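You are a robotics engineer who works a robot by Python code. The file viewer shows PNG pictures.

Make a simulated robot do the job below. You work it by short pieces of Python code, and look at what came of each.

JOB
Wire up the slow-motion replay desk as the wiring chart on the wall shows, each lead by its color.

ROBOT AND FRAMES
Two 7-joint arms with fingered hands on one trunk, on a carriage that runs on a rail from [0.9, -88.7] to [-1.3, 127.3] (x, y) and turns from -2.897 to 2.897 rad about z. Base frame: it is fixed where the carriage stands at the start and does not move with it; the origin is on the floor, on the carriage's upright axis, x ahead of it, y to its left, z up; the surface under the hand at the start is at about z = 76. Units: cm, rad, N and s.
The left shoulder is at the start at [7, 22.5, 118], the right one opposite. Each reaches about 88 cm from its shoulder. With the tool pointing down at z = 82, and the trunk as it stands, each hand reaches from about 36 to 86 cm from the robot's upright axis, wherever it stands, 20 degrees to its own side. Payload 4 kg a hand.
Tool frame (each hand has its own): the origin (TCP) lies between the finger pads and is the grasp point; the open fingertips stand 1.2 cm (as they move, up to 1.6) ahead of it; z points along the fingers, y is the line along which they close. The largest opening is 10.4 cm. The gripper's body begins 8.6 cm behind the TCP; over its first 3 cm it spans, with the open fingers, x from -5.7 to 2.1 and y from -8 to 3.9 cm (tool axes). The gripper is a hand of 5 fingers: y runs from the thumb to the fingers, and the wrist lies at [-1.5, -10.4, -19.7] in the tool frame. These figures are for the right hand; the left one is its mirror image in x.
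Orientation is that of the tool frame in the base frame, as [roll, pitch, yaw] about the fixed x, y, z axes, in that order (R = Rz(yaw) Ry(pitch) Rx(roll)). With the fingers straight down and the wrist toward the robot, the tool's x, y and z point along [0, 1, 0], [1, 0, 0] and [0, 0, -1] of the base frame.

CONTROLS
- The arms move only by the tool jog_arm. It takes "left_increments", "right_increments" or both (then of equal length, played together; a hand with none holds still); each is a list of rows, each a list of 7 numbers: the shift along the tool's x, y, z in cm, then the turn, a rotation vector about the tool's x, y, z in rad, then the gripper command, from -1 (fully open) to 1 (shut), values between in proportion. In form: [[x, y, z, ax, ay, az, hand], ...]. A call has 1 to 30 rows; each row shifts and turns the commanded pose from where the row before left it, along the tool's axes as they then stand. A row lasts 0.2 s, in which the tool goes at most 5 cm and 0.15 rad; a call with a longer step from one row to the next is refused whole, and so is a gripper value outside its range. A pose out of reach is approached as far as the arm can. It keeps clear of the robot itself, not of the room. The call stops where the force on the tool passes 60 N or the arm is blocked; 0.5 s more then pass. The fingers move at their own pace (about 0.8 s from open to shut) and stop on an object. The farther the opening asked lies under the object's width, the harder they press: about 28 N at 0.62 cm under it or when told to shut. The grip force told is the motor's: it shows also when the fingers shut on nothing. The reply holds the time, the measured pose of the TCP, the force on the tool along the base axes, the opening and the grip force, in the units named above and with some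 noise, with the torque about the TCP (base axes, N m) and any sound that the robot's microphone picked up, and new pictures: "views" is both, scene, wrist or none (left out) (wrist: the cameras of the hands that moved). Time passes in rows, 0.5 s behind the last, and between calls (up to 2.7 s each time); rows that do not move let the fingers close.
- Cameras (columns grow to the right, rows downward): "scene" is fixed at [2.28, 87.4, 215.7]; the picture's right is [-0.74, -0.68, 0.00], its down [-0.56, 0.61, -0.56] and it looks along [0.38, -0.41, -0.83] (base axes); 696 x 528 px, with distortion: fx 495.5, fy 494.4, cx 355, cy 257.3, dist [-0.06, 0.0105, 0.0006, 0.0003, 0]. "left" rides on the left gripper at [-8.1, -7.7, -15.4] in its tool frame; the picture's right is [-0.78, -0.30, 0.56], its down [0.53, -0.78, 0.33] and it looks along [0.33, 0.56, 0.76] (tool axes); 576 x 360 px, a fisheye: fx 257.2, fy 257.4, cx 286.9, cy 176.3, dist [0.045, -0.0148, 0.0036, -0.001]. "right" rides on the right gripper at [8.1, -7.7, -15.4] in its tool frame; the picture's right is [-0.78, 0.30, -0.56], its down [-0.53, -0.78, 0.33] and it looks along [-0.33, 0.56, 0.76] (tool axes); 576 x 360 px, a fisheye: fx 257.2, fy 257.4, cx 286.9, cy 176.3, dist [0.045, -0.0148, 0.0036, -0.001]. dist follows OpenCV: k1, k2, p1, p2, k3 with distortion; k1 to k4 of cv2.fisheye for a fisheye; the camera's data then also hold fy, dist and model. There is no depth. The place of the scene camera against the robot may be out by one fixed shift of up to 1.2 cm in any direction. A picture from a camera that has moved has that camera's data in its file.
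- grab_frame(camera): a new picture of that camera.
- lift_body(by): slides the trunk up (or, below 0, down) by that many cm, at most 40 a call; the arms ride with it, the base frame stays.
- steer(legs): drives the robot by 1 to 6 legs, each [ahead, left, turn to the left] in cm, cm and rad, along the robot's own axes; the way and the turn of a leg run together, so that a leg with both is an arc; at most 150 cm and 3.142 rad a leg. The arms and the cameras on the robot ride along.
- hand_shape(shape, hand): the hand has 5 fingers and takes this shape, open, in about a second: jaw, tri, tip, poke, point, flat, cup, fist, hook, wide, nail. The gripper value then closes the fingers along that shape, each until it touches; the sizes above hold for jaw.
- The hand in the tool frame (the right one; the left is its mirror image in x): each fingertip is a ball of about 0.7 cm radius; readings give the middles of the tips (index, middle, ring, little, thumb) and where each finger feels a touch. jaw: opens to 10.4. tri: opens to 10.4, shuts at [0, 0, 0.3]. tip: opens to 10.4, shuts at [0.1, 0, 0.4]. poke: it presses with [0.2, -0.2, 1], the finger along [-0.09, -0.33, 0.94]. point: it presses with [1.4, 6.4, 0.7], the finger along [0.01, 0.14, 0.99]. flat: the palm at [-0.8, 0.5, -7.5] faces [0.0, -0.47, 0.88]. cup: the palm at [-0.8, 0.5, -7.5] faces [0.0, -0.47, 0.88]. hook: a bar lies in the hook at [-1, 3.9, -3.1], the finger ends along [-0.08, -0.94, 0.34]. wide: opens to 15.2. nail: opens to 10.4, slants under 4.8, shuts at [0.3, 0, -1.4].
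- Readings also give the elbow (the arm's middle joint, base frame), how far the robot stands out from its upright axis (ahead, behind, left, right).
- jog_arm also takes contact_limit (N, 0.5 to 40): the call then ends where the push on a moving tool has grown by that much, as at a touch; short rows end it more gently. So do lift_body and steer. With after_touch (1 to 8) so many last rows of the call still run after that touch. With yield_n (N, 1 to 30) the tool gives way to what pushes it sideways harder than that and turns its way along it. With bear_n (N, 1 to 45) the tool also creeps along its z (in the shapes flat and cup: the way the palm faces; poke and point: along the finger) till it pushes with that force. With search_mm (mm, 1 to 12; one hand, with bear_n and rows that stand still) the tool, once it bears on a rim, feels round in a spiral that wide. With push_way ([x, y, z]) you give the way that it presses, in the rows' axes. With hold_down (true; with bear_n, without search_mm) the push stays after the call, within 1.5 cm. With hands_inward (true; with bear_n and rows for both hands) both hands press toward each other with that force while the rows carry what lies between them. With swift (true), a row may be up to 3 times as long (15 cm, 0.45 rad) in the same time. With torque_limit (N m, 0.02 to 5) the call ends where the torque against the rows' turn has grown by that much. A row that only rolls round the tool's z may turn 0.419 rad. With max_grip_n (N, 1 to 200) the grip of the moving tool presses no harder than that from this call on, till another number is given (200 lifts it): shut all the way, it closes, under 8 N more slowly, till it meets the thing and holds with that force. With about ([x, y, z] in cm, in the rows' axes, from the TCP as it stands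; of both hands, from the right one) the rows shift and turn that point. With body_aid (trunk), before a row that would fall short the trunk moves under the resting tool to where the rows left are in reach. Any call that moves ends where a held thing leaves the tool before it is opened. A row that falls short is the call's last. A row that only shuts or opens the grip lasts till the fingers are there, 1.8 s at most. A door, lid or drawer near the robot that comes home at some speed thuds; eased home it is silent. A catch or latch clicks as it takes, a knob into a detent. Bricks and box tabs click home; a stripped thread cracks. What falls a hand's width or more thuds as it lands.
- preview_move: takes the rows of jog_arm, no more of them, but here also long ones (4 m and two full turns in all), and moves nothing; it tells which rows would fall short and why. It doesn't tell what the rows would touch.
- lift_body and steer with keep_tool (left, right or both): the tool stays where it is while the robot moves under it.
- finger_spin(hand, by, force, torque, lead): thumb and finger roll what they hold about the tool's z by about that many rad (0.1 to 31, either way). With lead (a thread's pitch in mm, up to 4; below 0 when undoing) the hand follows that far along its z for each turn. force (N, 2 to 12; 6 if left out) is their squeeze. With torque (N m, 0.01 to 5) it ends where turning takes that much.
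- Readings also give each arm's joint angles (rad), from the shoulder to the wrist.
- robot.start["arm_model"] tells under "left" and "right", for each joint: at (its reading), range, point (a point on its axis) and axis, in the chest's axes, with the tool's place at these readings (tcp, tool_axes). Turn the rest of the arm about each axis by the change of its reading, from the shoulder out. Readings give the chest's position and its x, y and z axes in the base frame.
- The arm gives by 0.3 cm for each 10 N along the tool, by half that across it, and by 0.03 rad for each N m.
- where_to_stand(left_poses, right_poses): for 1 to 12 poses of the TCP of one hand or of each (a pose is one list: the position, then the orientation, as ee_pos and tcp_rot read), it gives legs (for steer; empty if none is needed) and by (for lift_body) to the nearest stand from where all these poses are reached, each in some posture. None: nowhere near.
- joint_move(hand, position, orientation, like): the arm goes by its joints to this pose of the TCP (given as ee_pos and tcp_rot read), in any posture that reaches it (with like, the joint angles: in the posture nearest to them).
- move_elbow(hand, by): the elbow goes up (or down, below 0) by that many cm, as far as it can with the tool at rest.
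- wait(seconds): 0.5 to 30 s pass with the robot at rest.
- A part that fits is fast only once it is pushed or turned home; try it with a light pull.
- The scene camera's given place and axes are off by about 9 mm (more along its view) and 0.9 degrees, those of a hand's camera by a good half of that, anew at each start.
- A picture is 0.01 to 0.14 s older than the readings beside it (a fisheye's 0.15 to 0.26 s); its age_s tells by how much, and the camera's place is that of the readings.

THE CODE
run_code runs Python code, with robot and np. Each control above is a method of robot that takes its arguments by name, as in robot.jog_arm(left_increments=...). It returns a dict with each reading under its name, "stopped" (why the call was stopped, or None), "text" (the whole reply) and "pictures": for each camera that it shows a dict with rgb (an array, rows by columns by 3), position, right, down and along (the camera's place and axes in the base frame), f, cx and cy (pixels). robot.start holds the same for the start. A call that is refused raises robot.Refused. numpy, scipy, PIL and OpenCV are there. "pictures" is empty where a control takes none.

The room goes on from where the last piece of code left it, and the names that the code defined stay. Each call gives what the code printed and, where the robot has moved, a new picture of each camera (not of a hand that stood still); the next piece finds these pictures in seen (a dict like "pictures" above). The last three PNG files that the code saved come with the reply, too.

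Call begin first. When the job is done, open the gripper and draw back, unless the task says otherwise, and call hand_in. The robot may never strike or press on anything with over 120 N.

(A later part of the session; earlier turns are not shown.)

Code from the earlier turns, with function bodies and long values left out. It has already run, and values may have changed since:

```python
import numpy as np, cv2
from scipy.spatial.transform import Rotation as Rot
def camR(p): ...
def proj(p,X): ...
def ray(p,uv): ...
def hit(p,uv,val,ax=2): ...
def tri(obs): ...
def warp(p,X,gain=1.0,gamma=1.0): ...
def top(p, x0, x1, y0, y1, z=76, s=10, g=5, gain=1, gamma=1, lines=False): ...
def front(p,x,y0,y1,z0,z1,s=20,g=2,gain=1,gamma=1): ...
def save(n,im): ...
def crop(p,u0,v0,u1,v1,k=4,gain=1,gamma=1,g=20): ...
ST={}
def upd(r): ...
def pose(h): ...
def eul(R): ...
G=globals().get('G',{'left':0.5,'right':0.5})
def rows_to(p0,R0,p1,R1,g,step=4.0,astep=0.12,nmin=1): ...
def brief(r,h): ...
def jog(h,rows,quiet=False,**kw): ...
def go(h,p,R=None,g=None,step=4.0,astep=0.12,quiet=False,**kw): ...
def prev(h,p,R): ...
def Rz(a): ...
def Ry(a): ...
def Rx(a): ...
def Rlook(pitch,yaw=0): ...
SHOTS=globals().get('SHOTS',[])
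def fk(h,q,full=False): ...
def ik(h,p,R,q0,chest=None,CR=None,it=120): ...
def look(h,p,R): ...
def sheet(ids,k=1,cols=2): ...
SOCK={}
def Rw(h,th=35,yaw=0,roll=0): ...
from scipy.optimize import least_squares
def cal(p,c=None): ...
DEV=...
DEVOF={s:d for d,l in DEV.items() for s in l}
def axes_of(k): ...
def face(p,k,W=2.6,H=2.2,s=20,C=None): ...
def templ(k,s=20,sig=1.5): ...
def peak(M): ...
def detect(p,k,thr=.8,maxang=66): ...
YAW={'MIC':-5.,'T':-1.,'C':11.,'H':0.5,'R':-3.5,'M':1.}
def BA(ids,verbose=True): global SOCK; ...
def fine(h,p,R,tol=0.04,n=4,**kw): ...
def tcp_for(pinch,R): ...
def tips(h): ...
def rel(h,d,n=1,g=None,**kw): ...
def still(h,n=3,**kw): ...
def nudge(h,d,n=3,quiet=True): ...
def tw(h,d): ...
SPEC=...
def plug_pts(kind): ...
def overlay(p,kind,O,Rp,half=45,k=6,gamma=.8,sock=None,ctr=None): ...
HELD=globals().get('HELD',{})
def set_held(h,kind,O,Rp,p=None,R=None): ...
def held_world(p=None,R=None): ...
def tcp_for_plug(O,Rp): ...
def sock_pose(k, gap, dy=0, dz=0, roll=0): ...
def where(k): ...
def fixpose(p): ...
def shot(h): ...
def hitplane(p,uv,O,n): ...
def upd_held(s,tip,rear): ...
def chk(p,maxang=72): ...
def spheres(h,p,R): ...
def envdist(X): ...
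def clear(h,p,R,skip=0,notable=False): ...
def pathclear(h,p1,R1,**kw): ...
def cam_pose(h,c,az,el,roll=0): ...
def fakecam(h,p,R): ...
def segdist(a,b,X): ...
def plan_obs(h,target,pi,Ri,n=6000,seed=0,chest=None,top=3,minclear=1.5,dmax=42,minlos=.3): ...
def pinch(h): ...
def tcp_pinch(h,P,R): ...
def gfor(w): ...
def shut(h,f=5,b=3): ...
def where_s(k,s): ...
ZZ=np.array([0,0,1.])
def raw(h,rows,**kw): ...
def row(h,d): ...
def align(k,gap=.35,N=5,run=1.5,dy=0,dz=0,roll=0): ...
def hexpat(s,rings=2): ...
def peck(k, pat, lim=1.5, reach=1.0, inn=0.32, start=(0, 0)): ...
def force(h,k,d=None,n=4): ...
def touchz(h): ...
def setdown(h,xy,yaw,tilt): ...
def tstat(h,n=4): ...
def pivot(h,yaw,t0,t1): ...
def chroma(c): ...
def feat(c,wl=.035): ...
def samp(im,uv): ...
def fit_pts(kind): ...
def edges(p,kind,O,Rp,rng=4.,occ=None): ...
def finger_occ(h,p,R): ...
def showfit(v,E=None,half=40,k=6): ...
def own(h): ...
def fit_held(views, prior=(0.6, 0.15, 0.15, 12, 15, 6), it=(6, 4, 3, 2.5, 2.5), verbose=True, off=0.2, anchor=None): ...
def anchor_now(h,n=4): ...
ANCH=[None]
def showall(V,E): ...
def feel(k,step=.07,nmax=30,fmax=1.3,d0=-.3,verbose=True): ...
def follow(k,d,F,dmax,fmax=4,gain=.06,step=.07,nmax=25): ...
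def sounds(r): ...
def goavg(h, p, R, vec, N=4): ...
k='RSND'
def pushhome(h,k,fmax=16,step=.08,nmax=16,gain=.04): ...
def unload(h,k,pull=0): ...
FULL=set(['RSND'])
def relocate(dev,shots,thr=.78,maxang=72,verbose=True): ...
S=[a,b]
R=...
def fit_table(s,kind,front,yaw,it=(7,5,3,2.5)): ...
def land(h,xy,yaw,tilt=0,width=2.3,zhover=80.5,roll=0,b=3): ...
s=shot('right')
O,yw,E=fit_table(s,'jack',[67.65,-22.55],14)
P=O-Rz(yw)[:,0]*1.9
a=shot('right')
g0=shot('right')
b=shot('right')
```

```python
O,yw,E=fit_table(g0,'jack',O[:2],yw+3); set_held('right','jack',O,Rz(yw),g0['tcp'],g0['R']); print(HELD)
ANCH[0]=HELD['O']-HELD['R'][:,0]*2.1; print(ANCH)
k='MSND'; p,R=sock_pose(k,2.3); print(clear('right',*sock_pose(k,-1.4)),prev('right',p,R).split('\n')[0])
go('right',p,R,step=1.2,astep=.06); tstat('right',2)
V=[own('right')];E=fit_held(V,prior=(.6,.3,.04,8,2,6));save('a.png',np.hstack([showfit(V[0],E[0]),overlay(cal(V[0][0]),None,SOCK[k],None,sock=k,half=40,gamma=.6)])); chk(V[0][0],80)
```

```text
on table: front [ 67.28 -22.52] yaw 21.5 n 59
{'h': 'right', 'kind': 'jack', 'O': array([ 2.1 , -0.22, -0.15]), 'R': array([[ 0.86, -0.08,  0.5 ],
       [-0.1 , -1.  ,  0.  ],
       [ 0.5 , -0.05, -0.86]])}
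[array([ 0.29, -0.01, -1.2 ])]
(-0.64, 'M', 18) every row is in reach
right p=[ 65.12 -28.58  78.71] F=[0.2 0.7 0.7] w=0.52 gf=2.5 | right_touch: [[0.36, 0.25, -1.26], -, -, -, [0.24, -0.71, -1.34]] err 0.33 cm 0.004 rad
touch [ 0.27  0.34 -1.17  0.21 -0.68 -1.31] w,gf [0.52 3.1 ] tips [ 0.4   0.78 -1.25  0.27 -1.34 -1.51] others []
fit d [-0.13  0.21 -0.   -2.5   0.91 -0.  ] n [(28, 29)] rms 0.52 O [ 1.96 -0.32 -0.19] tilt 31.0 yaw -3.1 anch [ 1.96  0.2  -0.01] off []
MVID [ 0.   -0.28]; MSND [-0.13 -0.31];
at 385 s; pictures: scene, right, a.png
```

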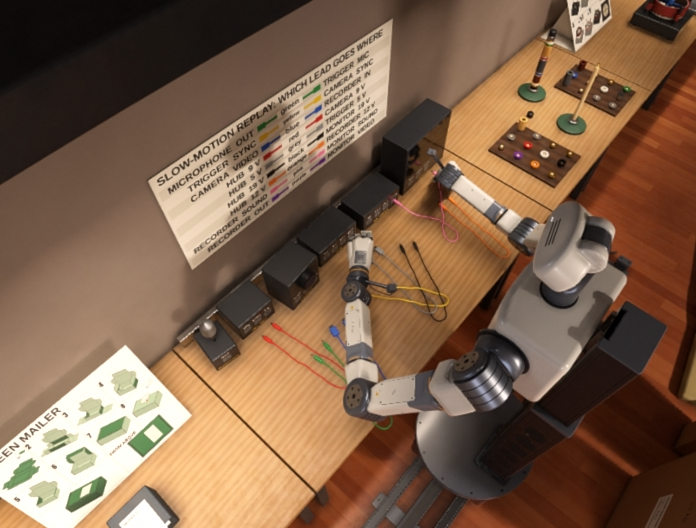

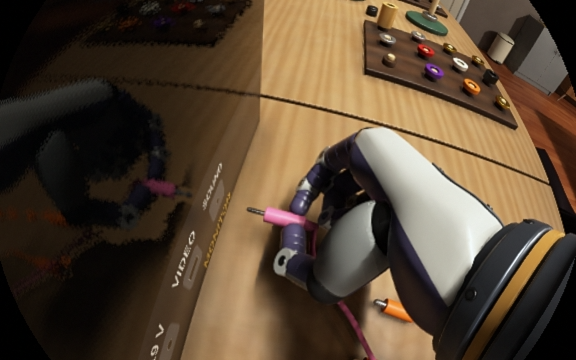

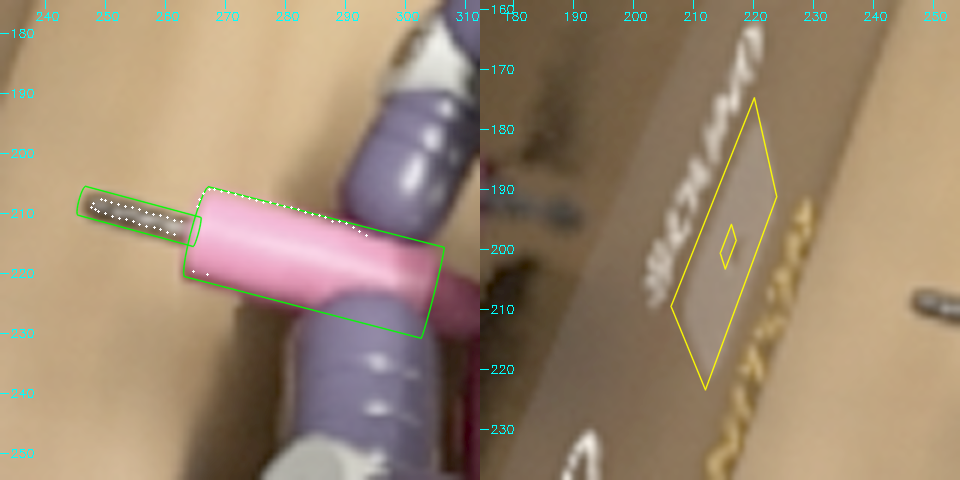

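```python
upd_held(V[0][0],(246.4,208.2),(305,223)); print(HELD['O'],HELD['R'][:,0])
align(k,gap=.3,run=1.5); a=shot('right')
d,F=feel(k,fmax=1.0,nmax=12); b=shot('right')
save('a.png',np.hstack([overlay(cal(x),None,SOCK[k]-[1.5,0,0],None,sock=k,half=40,gamma=.6) for x in(a,b)]))
```

```text
[ 1.94 -0.32 -0.2 ] [ 0.85 -0.06  0.52]
align err [-0.41 -0.3   0.02] sd [0.04 0.06 0.11]
[[-0.23  0.26 -0.11 -0.08  0.52]
 [-0.16 -0.29  0.25 -0.4   0.52]
 [-0.09 -0.78  0.28 -0.33  0.53]
 [-0.02 -1.85  0.14 -0.22  0.53]] [ 0.03  0.1  -0.11]
at 393 s; pictures: scene, right, a.png
```

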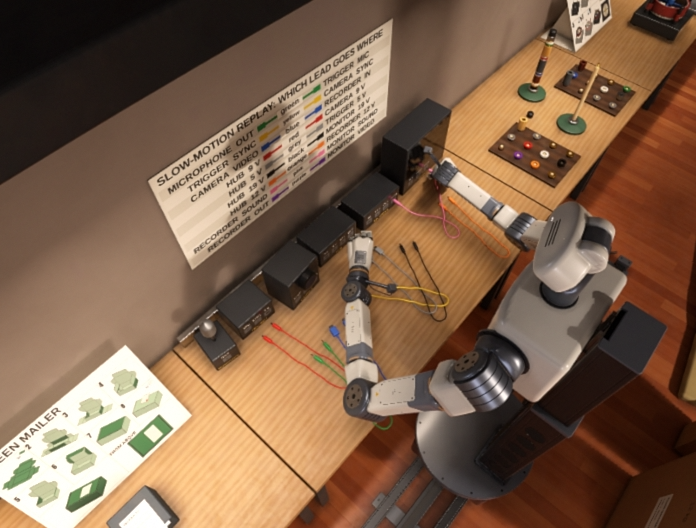

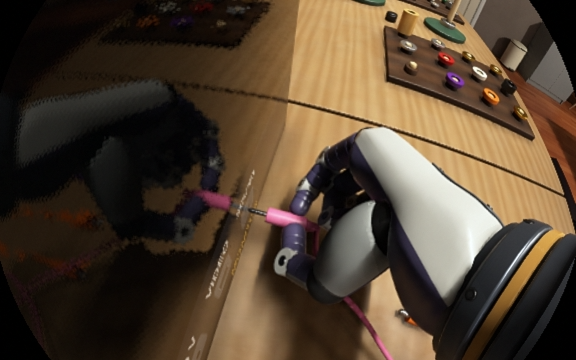

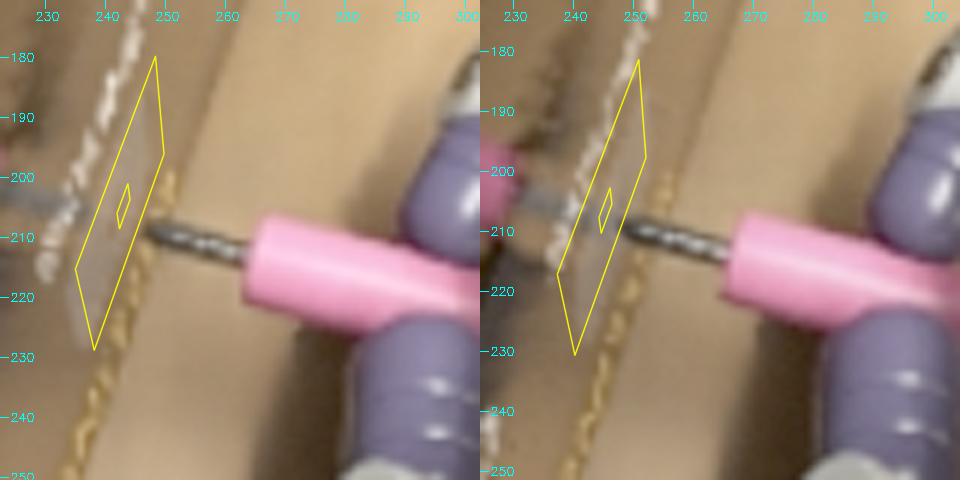

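```python
rel('right',[-3,0,0],n=4,quiet=True)
go('right',*tcp_for_plug([56,-25,81],Rz(10)),step=1.5,astep=.06,quiet=True)
r=upd(robot.steer(legs=[[0,-14,0]],keep_tool='right')); print(brief(r,'right'),r['chest position'],r['left_ee_pos'])
p,R=cam_pose('left',[49,-3,88],-34,0,33); print(p,pathclear('left',p,R),prev('left',p,R).split('\n')[0])
go('left',p,R,quiet=True); anchor_now('right',2)
V=[own('right')]; V.append((shot('left'),V[0][1],V[0][2]))
H0={k_:(v.copy() if hasattr(v,'copy') else v) for k_,v in HELD.items()}
E=fit_held(V,it=(8,6,4,3,2.5))
save('a.png',showall(V,E))
```

```text
right p=[ 54.53 -25.51  79.76] F=[0.3 0.  0.3] w=0.53 gf=3.3 | right_touch: [[0.3, 0.37, -1.16], -, -, -, [0.28, -0.73, -1.16]] [-0.13, 7.76, 119.1] [61.22, 2.03, 87.46]
[ 65.71 -11.86  85.1 ] (3.35, 'R', 12) every row is in reach
anchor [ 0.29 -0.2  -1.06] w 0.53
fit d [-0.08  0.16 -0.15 -3.87 -0.85  0.  ] n [(29, 27), (4, 13)] rms 0.74 O [ 1.8  -0.33 -0.15] tilt 30.2 yaw 0.2 anch [ 1.77  0.14 -0.03] off [array([0.18, 0.01, 0.09])]
at 401 s; pictures: scene, right, left, a.png
```

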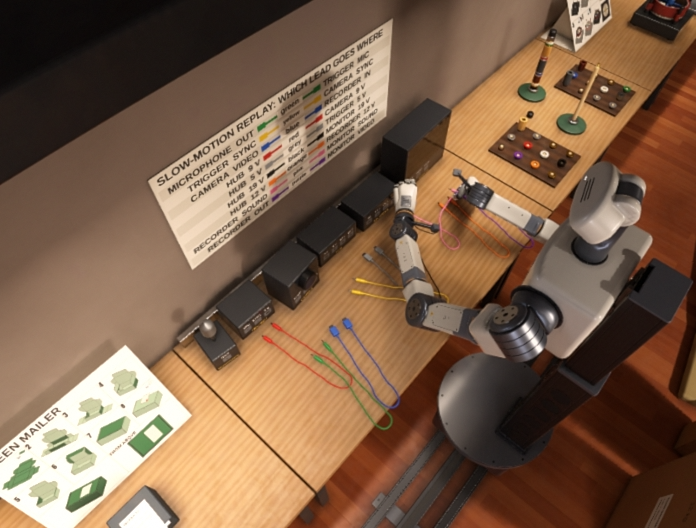

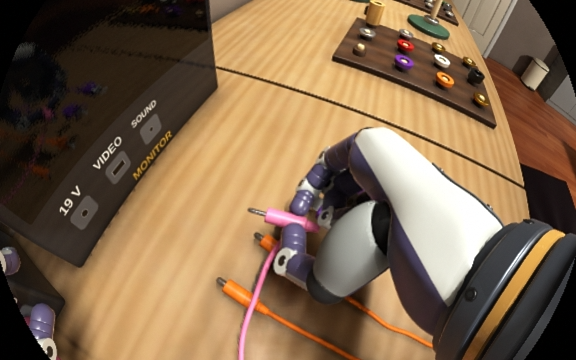

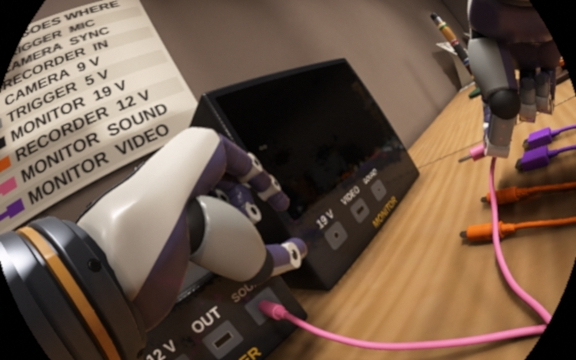

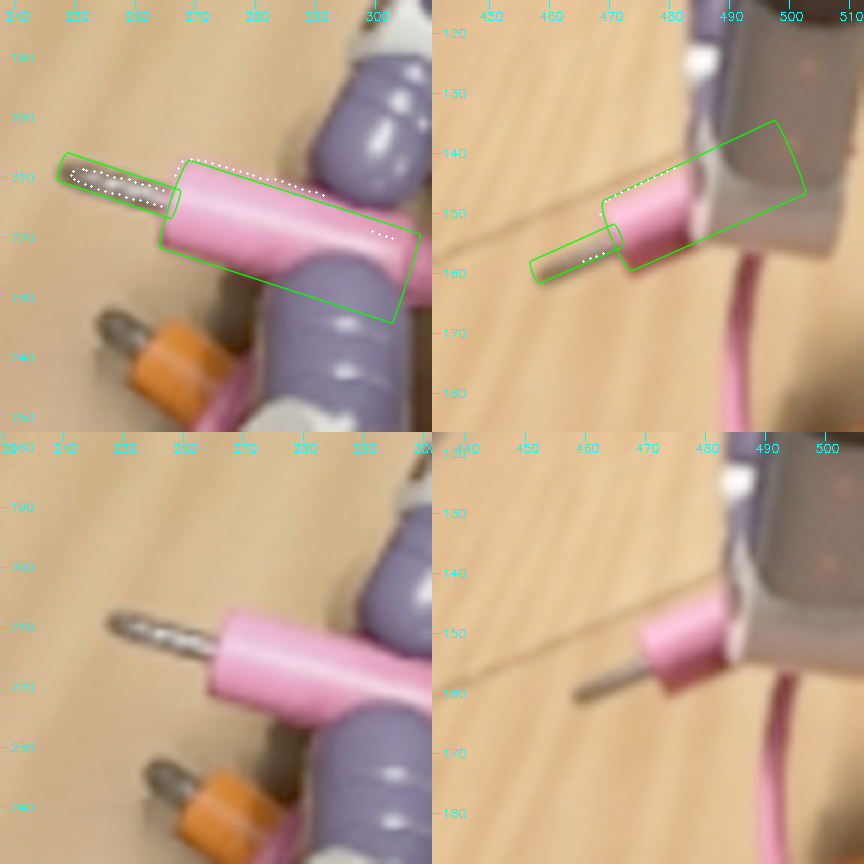

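```python
print([(tri([(cal(V[0][0]),u1),(cal(V[1][0]),u2)])) for u1,u2 in(((247.3,208.8),(457.7,160.8)),((265,214),(470.7,154.3)))], held_world(V[0][1],V[0][2])[0])
lib10=r'''
from scipy.optimize import minimize
TEX=globals().get('TEX',{})
def ink(im):
    f=im.astype(np.float32);g=(f[...,0]+f[...,1])/2
    return g
def make_tex(dev,s,s_px=20):
    ks=DEV[dev];c=cal(s);n,l=axes_of(ks[0]);C=np.mean([SOCK[k] for k in ks],0)
    D=[detect(c,k) for k in ks if k not in FULL];o=np.mean([d[2] for d in D if d],0)
    W=abs((SOCK[ks[0]]-SOCK[ks[-1]])@l)/2+2.4
    a=np.arange(-int(W*s_px),int(W*s_px)+1)/s_px;b=np.arange(-62,76)/s_px;A,B=np.meshgrid(a,b)
    im=warp(c,C+o[0]*l+o[1]*ZZ-A[...,None]*l-B[...,None]*ZZ);TEX[dev]=(im,a,b);return im
def loc_face(s,dev,mask=None,x0=(0,0,0),show=False,R=9):
    im,a,b=TEX[dev];T=ink(im);ks=DEV[dev];n,l=axes_of(ks[0]);C=np.mean([SOCK[k] for k in ks],0);c=cal(s)
    A,B=np.meshgrid(a,b);X=(C-A[...,None]*l-B[...,None]*ZZ).reshape(-1,3);t=T.ravel();I=ink(s['rgb'])
    bg=np.percentile(t,35);t=np.clip(t-bg,0,None);t=np.where(t<.3*np.percentile(t,99),t*.4,t)
    def render(x):
        uv=proj(c,X+x[0]*n+x[1]*l+x[2]*ZZ);ok=(uv[:,0]>1)&(uv[:,0]<574)&(uv[:,1]>1)&(uv[:,1]<358);uv=uv[ok]
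        i=np.floor(uv).astype(int);f=uv-i;S=np.zeros(360*576);Wt=np.zeros(360*576)
        for du in(0,1):
            for dv in(0,1):
                w=(f[:,0] if du else 1-f[:,0])*(f[:,1] if dv else 1-f[:,1]);idx=(i[:,1]+dv)*576+i[:,0]+du
                S+=np.bincount(idx,w*t[ok],360*576);Wt+=np.bincount(idx,w,360*576)
        return (S/np.maximum(Wt,1e-6)).reshape(360,576).astype(np.float32),Wt.reshape(360,576)>1e-3
    r0,m=render(x0);m=cv2.erode(m.astype(np.uint8),np.ones((2,2),np.uint8))>0
    yy,xx=np.mgrid[:360,:576];m&=np.hypot(xx-287,yy-178)<270
    if mask is not None: m&=~mask
    def hp(J,sg):
        mm=m.astype(np.float32);f=lambda s_:cv2.GaussianBlur(J*mm,(0,0),s_)/(cv2.GaussianBlur(mm,(0,0),s_)+1e-6);return (f(sg)-f(5))[m]
    x=np.array(x0,float)
    for sg in(1.6,.7):
        h=hp(I,sg);h/=np.linalg.norm(h)
        def cost(x):
            r=hp(render(x)[0],sg);return -(r@h)/np.linalg.norm(r)+.004*((x[2]/.15)**2)
        o=minimize(cost,x,method='Nelder-Mead',options=dict(initial_simplex=np.vstack([x,x+np.eye(3)*.1]),xatol=.005,fatol=1e-4));x=o.x
    return x,-o.fun
'''
open('lib10.py','w').write(lib10); exec(lib10)
t1=make_tex('M',SHOTS[6]); save('a.png',(255*(t1/255.)**.6).astype(np.uint8))
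for s in (a,b,V[0][0]):
    m=np.zeros((360,576),bool); m[200:230,246:330]=True
    x,q=loc_face(s,'M',mask=m); print(x,q)
HELD.update(H0); print(where_s('MSND',a),where_s('MSND',b))
```

```text
[(array([ 57.46, -24.94,  80.95]), [array([-1.2, -0.2]), array([ 0.9, -0.4])]), (array([ 56.15, -25.12,  81.  ]), [array([-1. , -0.1]), array([ 0.7, -0.4])])] [ 55.97 -25.19  80.9 ]
[0.05 0.3  0.03] 0.7300984273634167
[-0.16  0.07 -0.  ] 0.8468668939956348
[ 0.01 -0.03  0.01] 0.909660024759238
[-0.29  0.15 -0.07] [-0.07  0.03 -0.14]
at 401 s; pictures: a.png
```

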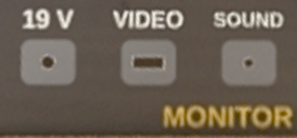

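```python
lib11=r'''
def handmask(h):
    m=np.zeros((360,576),np.uint8)
    P=np.array([[268,300],[272,245],[278,228],[240,222],[240,196],[286,198],[292,172],[325,140],[360,122],[400,125],[576,210],[576,360],[330,360]])
    if h=='left': P=P*[-1,1]+[574,0]
    cv2.fillPoly(m,[P.astype(np.int32)],1);return m>0
def align(k,gap=.3,N=5,run=1.5,dy=0,dz=0,roll=0,vis=False,stand=0):
    h=HELD['h'];n,l=axes_of(k)
    p,R=sock_pose(k,gap+run+.2+stand,dy,dz,roll);go(h,p,R,step=1.2,astep=.06,quiet=True);E=[];X=[]
    for i in range(N):
        raw(h,[row(h,n*run/N),row(h,0*n)]);s=shot(h);e=where_s(k,s)+[stand+run*(N-1-i)/N,0,0]
        if vis:
            x,q=loc_face(s,DEVOF[k],handmask(h));X.append(np.r_[e-x,q])
        E.append(e)
    e=np.mean(E,0)
    if vis:
        X=np.array(X);g=X[:,3]>.75;print('vis',X[:,3],'shift',e-X[g,:3].mean(0) if g.any() else None,'sd',X[g,:3].std(0) if g.any() else None)
        if g.sum()>=2: e=X[g,:3].mean(0)
    e=e-[-gap,dy,dz];print('align err',e,'sd',np.std(E,0))
    raw(h,[row(h,(stand-e[0])*n-e[1]*l-e[2]*ZZ),row(h,0*n)]);PS.update(d=-gap,lat=np.zeros(2),face=None)
PS={}
def mv(k,dd=0,dl=(0,0),n_=3):
    h=HELD['h'];n,l=axes_of(k);F,r=force(h,k,n*dd+l*dl[0]+ZZ*dl[1],n_);PS['d']+=dd;PS['lat']=PS['lat']+dl;PS['F']=F
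    if sounds(r): print('  at %.2f'%PS['d'],sounds(r));PS['snap']=True
    if r['stopped']: print(r['stopped']);raise RuntimeError('stopped')
    return F
def probe(k,pat,thr=.75,step=.06,deep=.16,latin=.6):
    for o in pat:
        o=np.array(o,float)
        if np.abs(o-PS['lat']).max()>1e-6: mv(k,0,o-PS['lat'],2)
        while True:
            F=mv(k,step)
            if -F[0]>thr*.6 and -F[0]<thr*1.6: F=(F+mv(k,0))/2
            if -F[0]>thr or np.hypot(*F[1:])>1.2 or PS['d']>(PS['face'] if PS['face'] is not None else .1)+.35: break
        dc=PS['d']+F[0]/14;print(o,'touch at %.2f'%dc,F,ST[HELD['h']+'_gripper_width'])
        ref=PS['face'] if PS['face'] is not None else .0
        if dc>ref+deep or np.hypot(*F[1:])>latin: return True
        PS['face']=dc if PS['face'] is None else min(PS['face']+.02,.5*(dc+PS['face']))
        mv(k,PS['face']-.14-PS['d'],n_=2)
    return False
def follow(k,dmax,fmax=4,gain=.05,step=.07,nmax=25,grip=None,dead=.35):
    h=HELD['h'];log=[];F=PS['F'];PS['snap']=False
    for i in range(nmax):
        s=np.clip(F[1:]*gain*(np.abs(F[1:])>dead),-.08,.08)
        a=step if(-F[0]<fmax and PS['d']<dmax) else 0
        if a==0: break
        F=mv(k,a,s);log.append(np.r_[PS['d'],PS['lat'],F,ST[h+'_gripper_width']])
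        if PS['snap']: break
    print(np.array(log),where(k))
def grip(f,h=None):
    h=h or HELD['h'];raw(h,[row(h,[0,0,0])]*3,max_grip_n=f);print('grip',ST[h+'_grip_force'],ST[h+'_gripper_width'])
'''
open('lib11.py','w').write(lib11); exec(lib11)
go('left',pose('left')[0]+[-5,14,4],quiet=True)
HELD['O'][2]-=.05
go('right',*sock_pose('MSND',3),step=1.5,astep=.06,quiet=True)
s=shot('right'); im=crop(s,240,190,320,240,k=6,gamma=.7,g=10)
upd_held(s,(247.3,208.8),(305,223.2))
align('MSND',vis=True,stand=.6); ok=probe('MSND',hexpat(.17,1)); print(ok,PS)
b=shot('right'); save('a.png',np.hstack([im,crop(b,225,185,305,235,k=6,gamma=.7,g=10)]))
```

```text
vis [0.83 0.84 0.82 0.82 0.81] shift [0.05 0.03 0.01] sd [0.05 0.01 0.05]
align err [-0.32 -0.18 -0.07] sd [0.06 0.06 0.06]
[0. 0.] touch at -0.28 [-1.44  0.04 -0.06] 0.53
[-0.09 -0.15] touch at -0.18 [-1.7   0.18  0.23] 0.32
[ 0.09 -0.15] touch at -0.11 [-1.71  0.17 -0.2 ] 0.31
[-0.09  0.15] touch at -0.03 [-0.95  0.17 -0.11] 0.4
True {'d': np.float64(0.037167274427909514), 'lat': array([-0.09,  0.15]), 'face': np.float64(-0.24283272557209043), 'F': array([-1.15,  0.36,  0.01])}
at 435 s; pictures: scene, right, left, a.png
```

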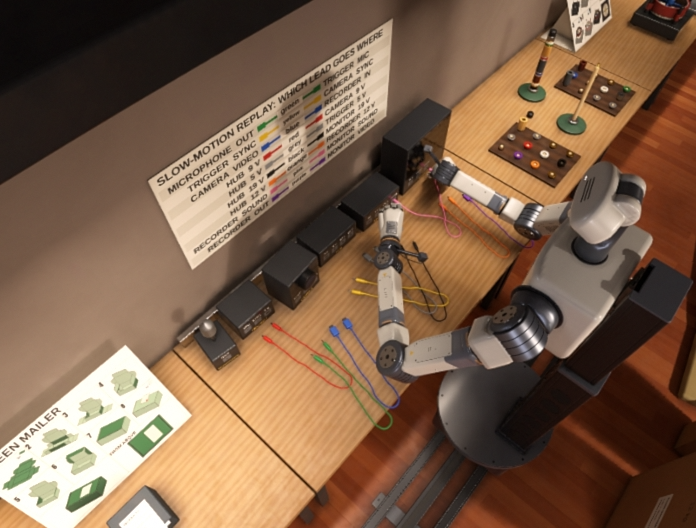

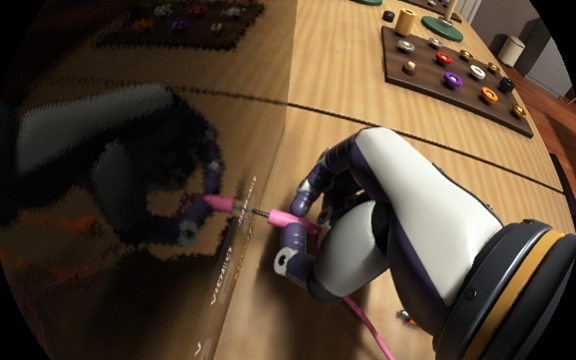

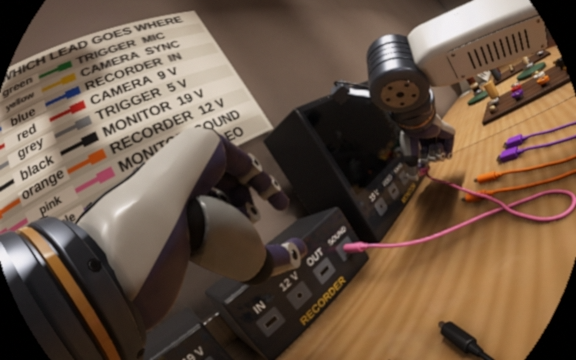

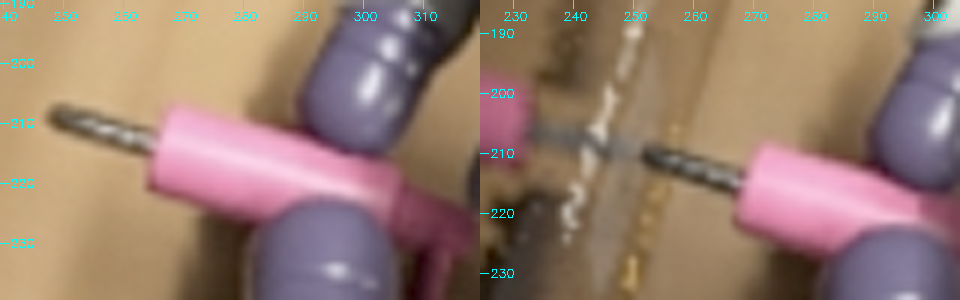

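```python
mv('MSND',-.15); tstat('right',2)
pi,Ri=pose('right')
C=plan_obs('left',SOCK['MSND']-[.6,0,0],pi,Ri,n=15000,minlos=.6)
for p,R in C: print(pathclear('left',p,R),prev('left',p,R).split('\n')[0])
```

```text
touch [ 0.1   0.33 -0.99  0.14 -0.74 -1.  ] w,gf [0.4 3.2] tips [ 0.4   0.81 -1.32  0.39 -1.22 -1.6 ] others []
phi 64 el 22 d 31 los 0.6 az -25 e 2 roll 53 [75.2  -7.98 89.97] [480.67 109.57] marg 0.33 elbow [34.41 26.47 99.7 ]
phi 62 el 35 d 30 los 0.6 az -13 e -19 roll 48 [75.25 -7.84 88.59] [487.88 110.6 ] marg 0.32 elbow [ 37.7   26.01 105.73]
phi 64 el 27 d 31 los 0.6 az -22 e -5 roll 58 [75.77 -7.94 90.33] [474.    90.25] marg 0.37 elbow [ 37.57  27.62 105.02]
(2.74, 'R', 2) every row is in reach
(2.66, 'R', 2) every row is in reach
(2.92, 'M', 7) every row is in reach
at 436 s; pictures: scene
```

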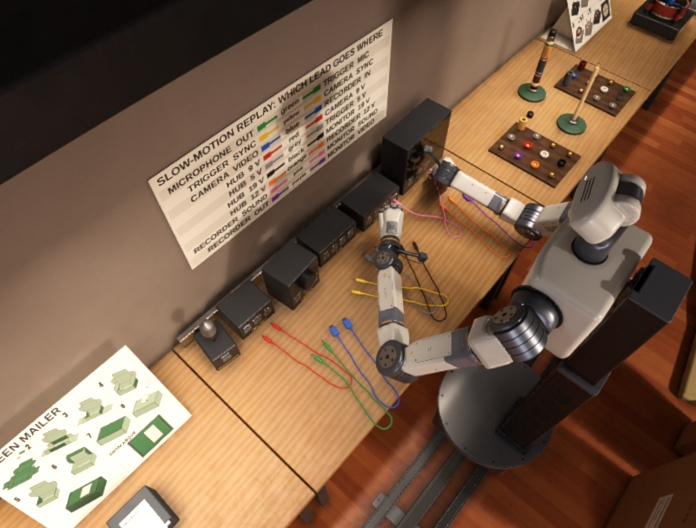

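```python
p,R=C[0]
go('left',p+[-10,3,3],R,quiet=True); go('left',p,R,step=1.5,contact_limit=5,quiet=True)
def avgshot(h,n=4):
    L=[shot(h) for i in range(n)];s=dict(L[-1]);s['rgb']=np.mean([x['rgb'] for x in L],0).astype(np.uint8);return s
upd(robot.wait(seconds=.5)); a=shot('right');b=avgshot('left');chk(b,80)
O,Rp=held_world(a['tcp'],a['R'])
save('a.png',np.hstack([overlay(cal(b),'jack',O,Rp,sock='MSND',half=24,k=11,gamma=.6,ctr=SOCK['MSND']),overlay(cal(b),None,O,Rp,half=24,k=11,gamma=.6,ctr=SOCK['MSND'])]))
```

```text
M19 [0.09 0.23]; MVID [0.13 0.29];
at 443 s; pictures: scene, left, a.png
```

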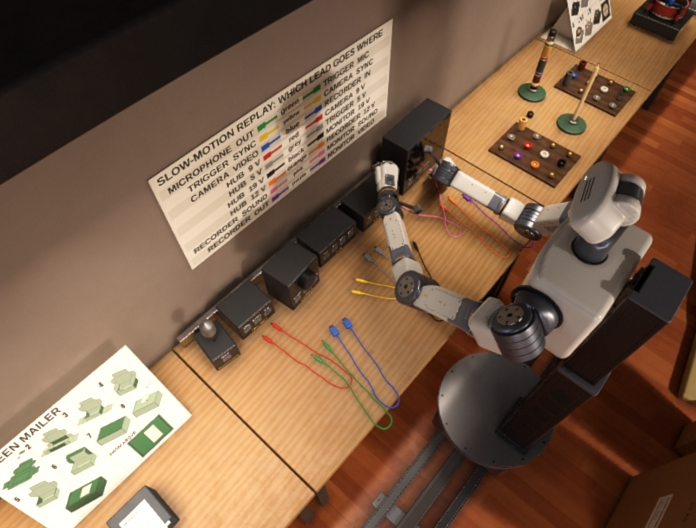

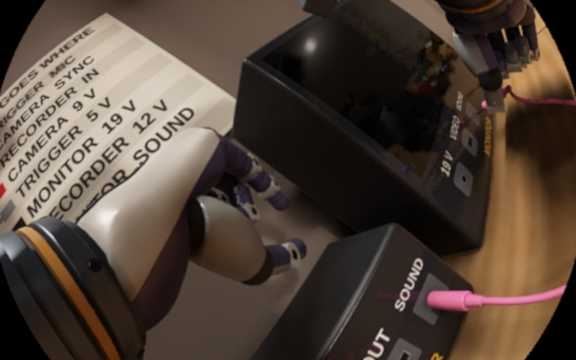

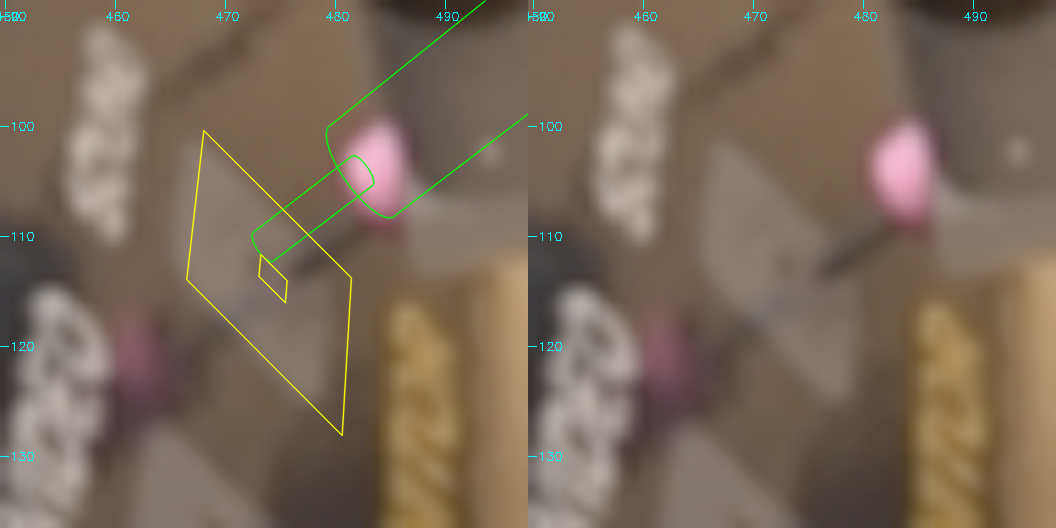

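```python
def snapcam(s,k,hole=None):
    c=cal(s);n,l=axes_of(k)
    if hole is None:
        x,q=loc_face(s,DEVOF[k],handmask(s['cam']));print('loc',x,'%.2f'%q);c['position']=c['position']-(x[0]*n+x[1]*l+x[2]*ZZ)
    else:
        r=ray(c,hole);d=SOCK[k]-c['position'];c['position']=c['position']+(d-r*(d@r))
    return c
def relerr(k,c1,t1,c2,t2):
    X,e=tri([(c1,t1),(c2,t2)]);n,l=axes_of(k);d=X-SOCK[k];return np.array([d@n,d@l,d[2]]),e
a=avgshot('right'); c1=snapcam(a,k); c2=snapcam(b,k,(472.6,112.5)); c3=snapcam(b,k); print(proj(c3,SOCK[k]),proj(c1,SOCK[k]))
print(relerr(k,c1,(251.2,209.5),c2,(475.8,113.4)))
mv(k,0,(0,.33)); a=avgshot('right');b=avgshot('left')
save('a.png',np.hstack([crop(a,228,186,276,234,k=11,gamma=.6,g=10),overlay(cal(b),None,O,Rp,half=24,k=11,gamma=.6,ctr=SOCK['MSND'])]))
print(proj(snapcam(a,k),SOCK[k]))
```

```text
loc [-0.13 -0.11  0.01] 0.82
loc [ 0.16 -0.12  0.12] 0.85
[472.66 113.3 ] [247.97 212.96]
(array([ 0.01, -0.56, -0.56]), [array([-0.6,  0. ]), array([ 0.3, -0.3])])
loc [-0.1   0.03 -0.01] 0.78
[248.21 215.12]
at 444 s; pictures: scene, right, a.png
```

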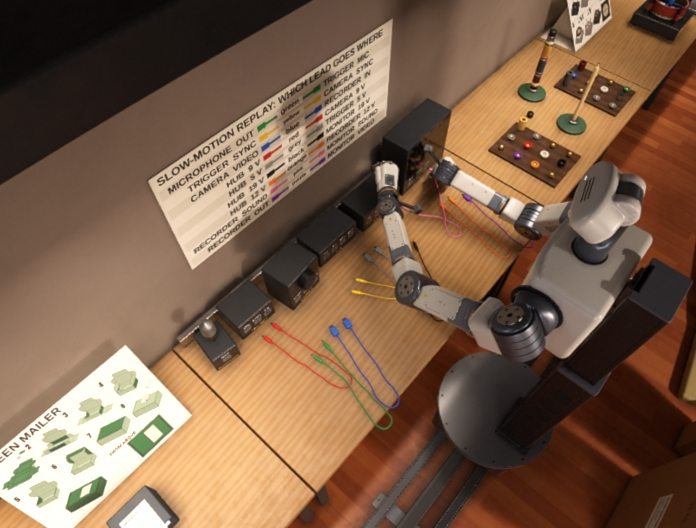

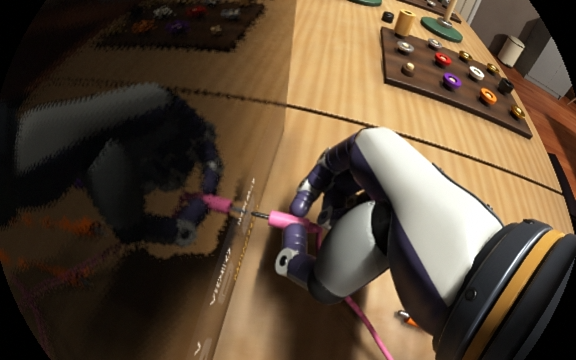

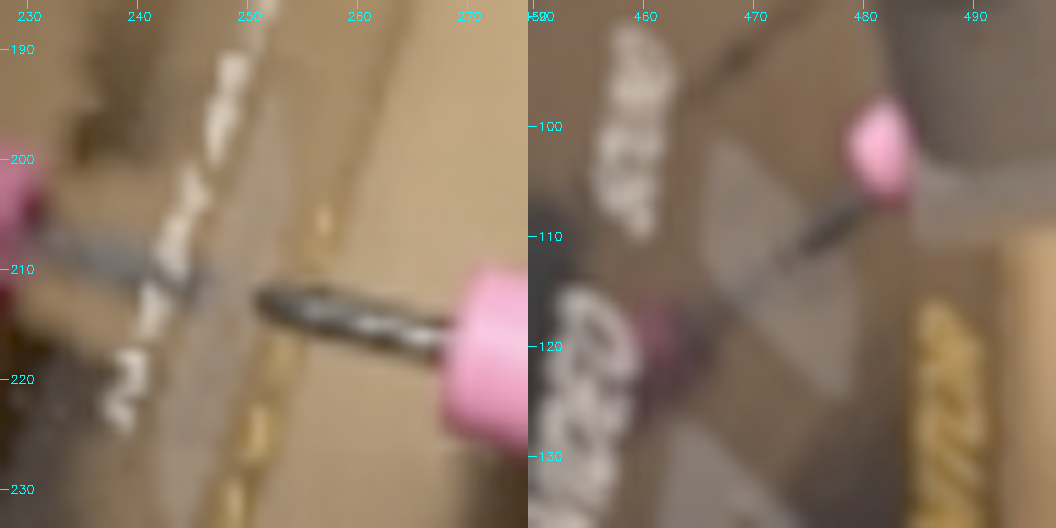

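```python
c1=snapcam(a,k);c2=snapcam(b,k,(472.6,112.9))
e,_=relerr(k,c1,(250.3,212.6),c2,(473.6,112.0));print(e,_)
mv(k,0,(-e[1],-e[2])); PS['lat']=np.zeros(2); PS['d']=-.14; PS['face']=0.
ok=probe(k,[(0,0)]); a=avgshot('right');b=avgshot('left')
save('a.png',np.hstack([crop(a,228,186,276,234,k=11,gamma=.6,g=10),overlay(cal(b),None,O,Rp,half=24,k=11,gamma=.6,ctr=SOCK['MSND'])]))
print(ok,PS,proj(snapcam(a,k),SOCK[k]))
```

```text
loc [-0.1   0.03 -0.01] 0.78
[-0.05 -0.27 -0.1 ] [array([-0.2,  0. ]), array([ 0.1, -0.1])]
[0. 0.] touch at 0.22 [-0.79  0.15 -0.22] 0.4
loc [ 0.01  0.09 -0.05] 0.64
True {'d': 0.27999999999999997, 'lat': array([0., 0.]), 'face': 0.0, 'F': array([-0.98, -0.09, -0.26])} [253.79 213.36]
at 454 s; pictures: scene, right, a.png
```

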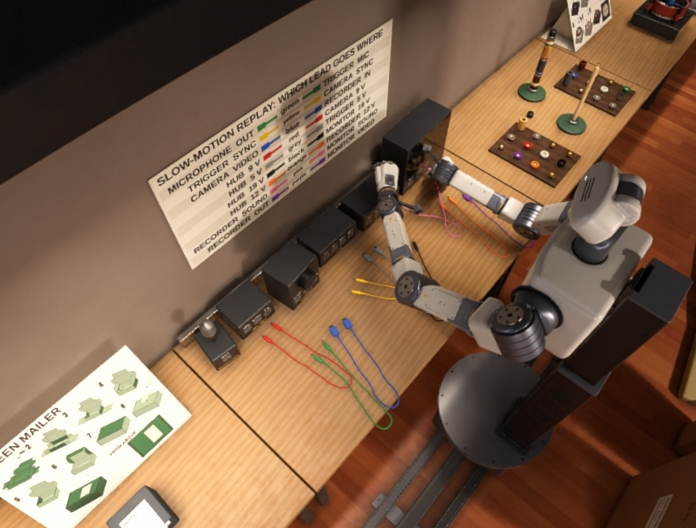

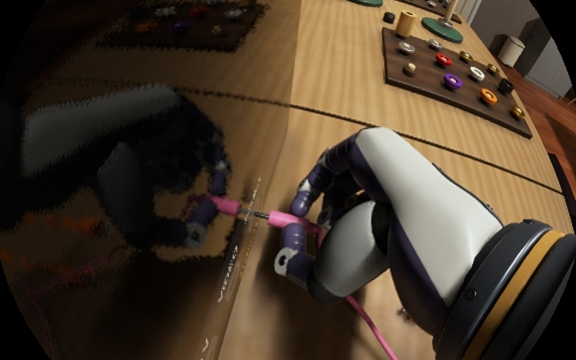

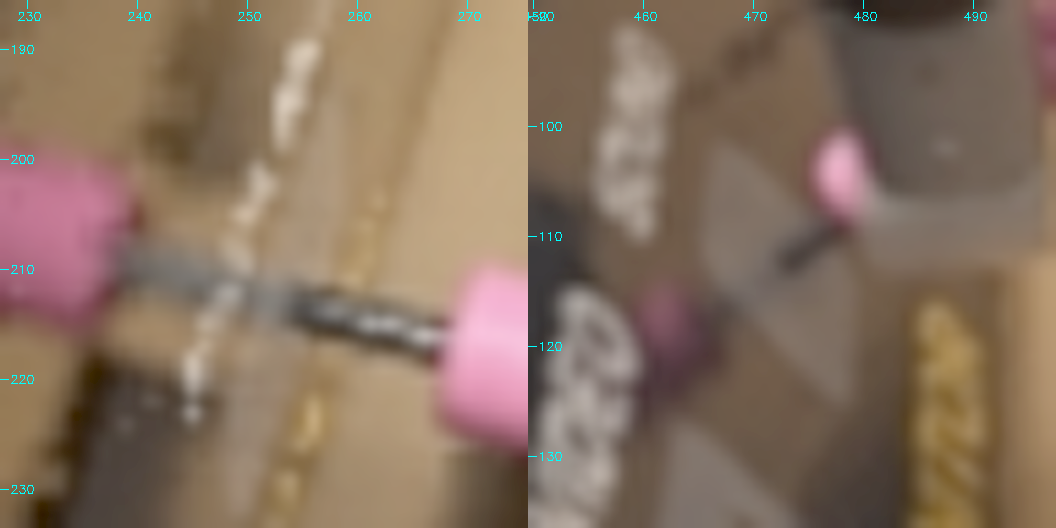

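```python
follow(k,.6,fmax=1.9,step=.06); grip(9); mv(k,0); follow(k,.9,fmax=3.5,step=.06); tstat('right',2)
a=avgshot('right');b=avgshot('left')
save('a.png',np.hstack([crop(a,240,176,320,256,k=6,gamma=.6,g=10),overlay(cal(b),None,O,Rp,half=24,k=10,gamma=.6,ctr=SOCK['MSND'])]))
```

```text
[[ 0.34  0.    0.   -1.52  0.12 -0.38  0.43]
 [ 0.4   0.   -0.02 -1.72  0.18 -0.15  0.43]
 [ 0.46  0.   -0.02 -2.11 -0.27 -0.07  0.41]] [0.54 0.28 0.54]
grip 3.7 0.39
[[ 0.52  0.   -0.02 -1.77  0.05 -0.41  0.38]
 [ 0.58  0.   -0.04 -1.09  0.02  0.08  0.33]
 [ 0.64  0.   -0.04 -1.66 -0.2  -0.21  0.39]
 [ 0.7   0.   -0.04 -1.69 -0.05  0.21  0.38]
 [ 0.76  0.   -0.04 -1.62  0.26 -0.02  0.38]
 [ 0.82  0.   -0.04 -1.49 -0.2  -0.31  0.38]
 [ 0.88  0.   -0.04 -1.7   0.02 -0.16  0.39]
 [ 0.94  0.   -0.04 -1.9   0.39  0.06  0.43]] [0.88 0.12 0.56]
touch [ 0.07  0.28 -0.88  0.06 -0.69 -0.9 ] w,gf [0.43 4.3 ] tips [ 0.4   0.81 -1.32  0.27 -1.19 -1.59] others []
at 467 s; pictures: scene, right, a.png
```

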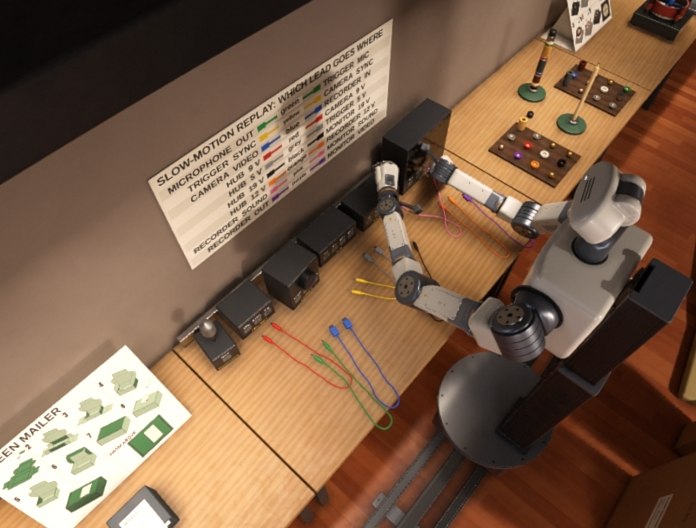

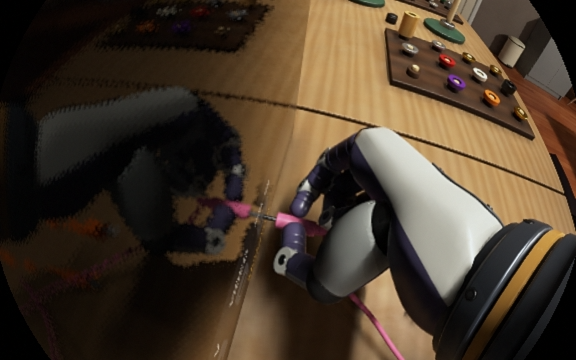

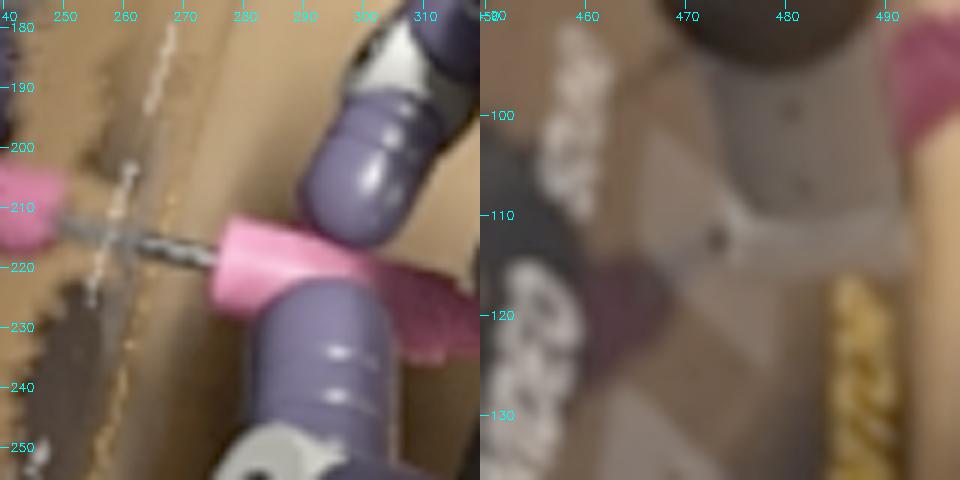

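```python
def lean(h,k,deg,P=None,n_=3):
    p,R=pose(h);P=p+R@(pinch(h) if P is None else P);n,l=axes_of(k);Q=Rot.from_rotvec(-l*np.radians(deg)).as_matrix()
    r=raw(h,rows_to(p,R,P+Q@(p-P),Q@R,G[h],astep=.03)+[row(h,0*n)]*n_);print(brief(r,h))
mv(k,-.05,(0,-.15)); lean('right',k,4,np.array([.06,-.2,-.85])); grip(24); mv(k,0); follow(k,1.35,fmax=5,step=.06); tstat('right',2)
a=avgshot('right')
save('a.png',np.hstack([crop(a,240,176,330,256,k=6,gamma=.6,g=10)]))
```

```text
right p=[ 68.52 -28.62  79.19] F=[-0.77 -0.11 -0.17] w=0.42 gf=4.1 | right_touch: [[0.04, 0.36, -0.86], -, -, -, [0.07, -0.64, -0.98]]
grip 10.7 0.28
[[ 0.95  0.   -0.19 -0.03  0.34 -0.05  0.27]
 [ 1.01  0.   -0.19 -0.02  0.39  0.53  0.27]
 [ 1.07  0.02 -0.16 -2.72 -0.15 -0.3   0.21]
 [ 1.13  0.02 -0.16 -3.35 -0.13 -0.06  0.18]
 [ 1.19  0.02 -0.16 -4.88 -0.57 -0.27  0.18]
 [ 1.25 -0.01 -0.16 -6.28  0.24 -0.17  0.18]] [1.02 0.12 0.67]
touch [-0.01  0.28 -0.64 -0.08 -0.67 -0.78] w,gf [ 0.18 24.05] tips [ 0.42  0.76 -1.18  0.21 -1.25 -1.59] others []
at 478 s; pictures: scene, right, a.png
```

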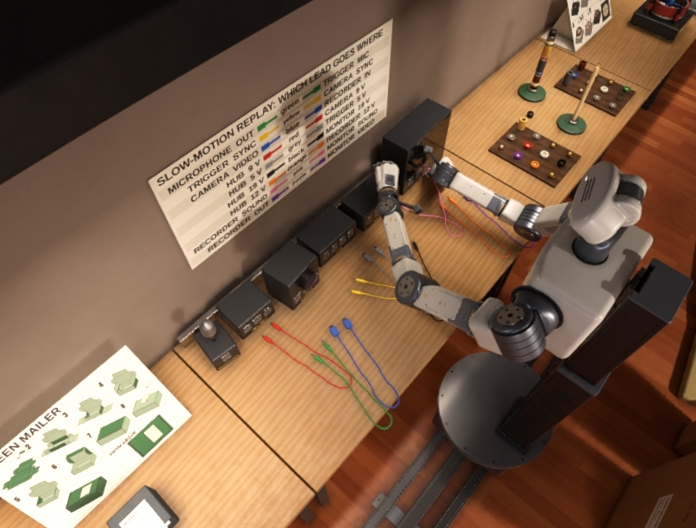

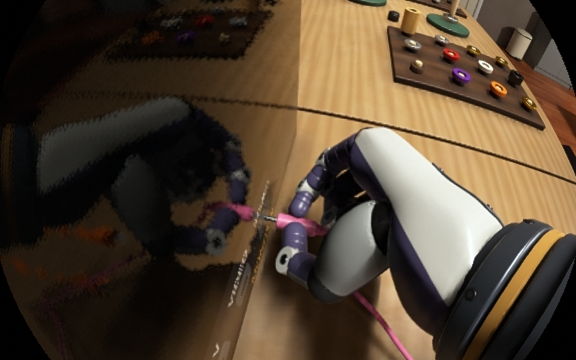

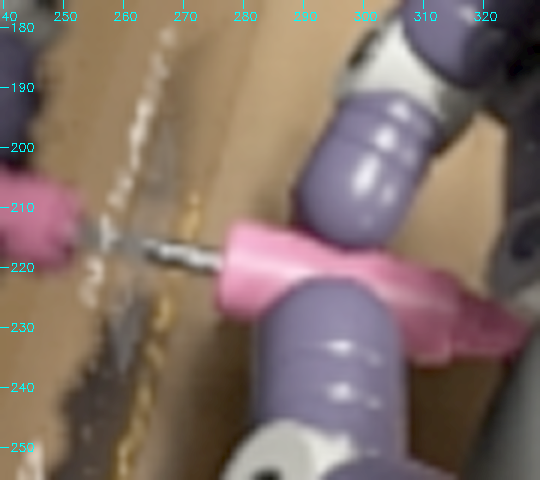

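```python
follow(k,1.75,fmax=9,step=.07); a=avgshot('right')
unload('right',k); b=avgshot('right')
save('a.png',np.hstack([crop(x,240,176,330,256,k=6,gamma=.6,g=10) for x in(a,b)]))
```

```text
[[ 1.32 -0.01 -0.16 -5.97  0.1  -0.06  0.18]
 [ 1.39 -0.01 -0.16 -7.03 -0.04  0.04  0.18]
 [ 1.46 -0.01 -0.16 -5.35 -0.34 -0.2   0.16]
 [ 1.53 -0.01 -0.16 -4.83 -0.12 -0.3   0.16]
 [ 1.6  -0.01 -0.16 -5.62 -0.31  0.74  0.16]
 [ 1.67 -0.01 -0.13 -5.83  0.4   0.08  0.22]
 [ 1.74  0.01 -0.13 -5.52  0.04  0.72  0.23]
 [ 1.81  0.01 -0.09 -7.6   0.05  0.24  0.23]] [1.49 0.16 0.73]
force [ 0.7   0.27 -0.37]
at 487 s; pictures: scene, a.png
```

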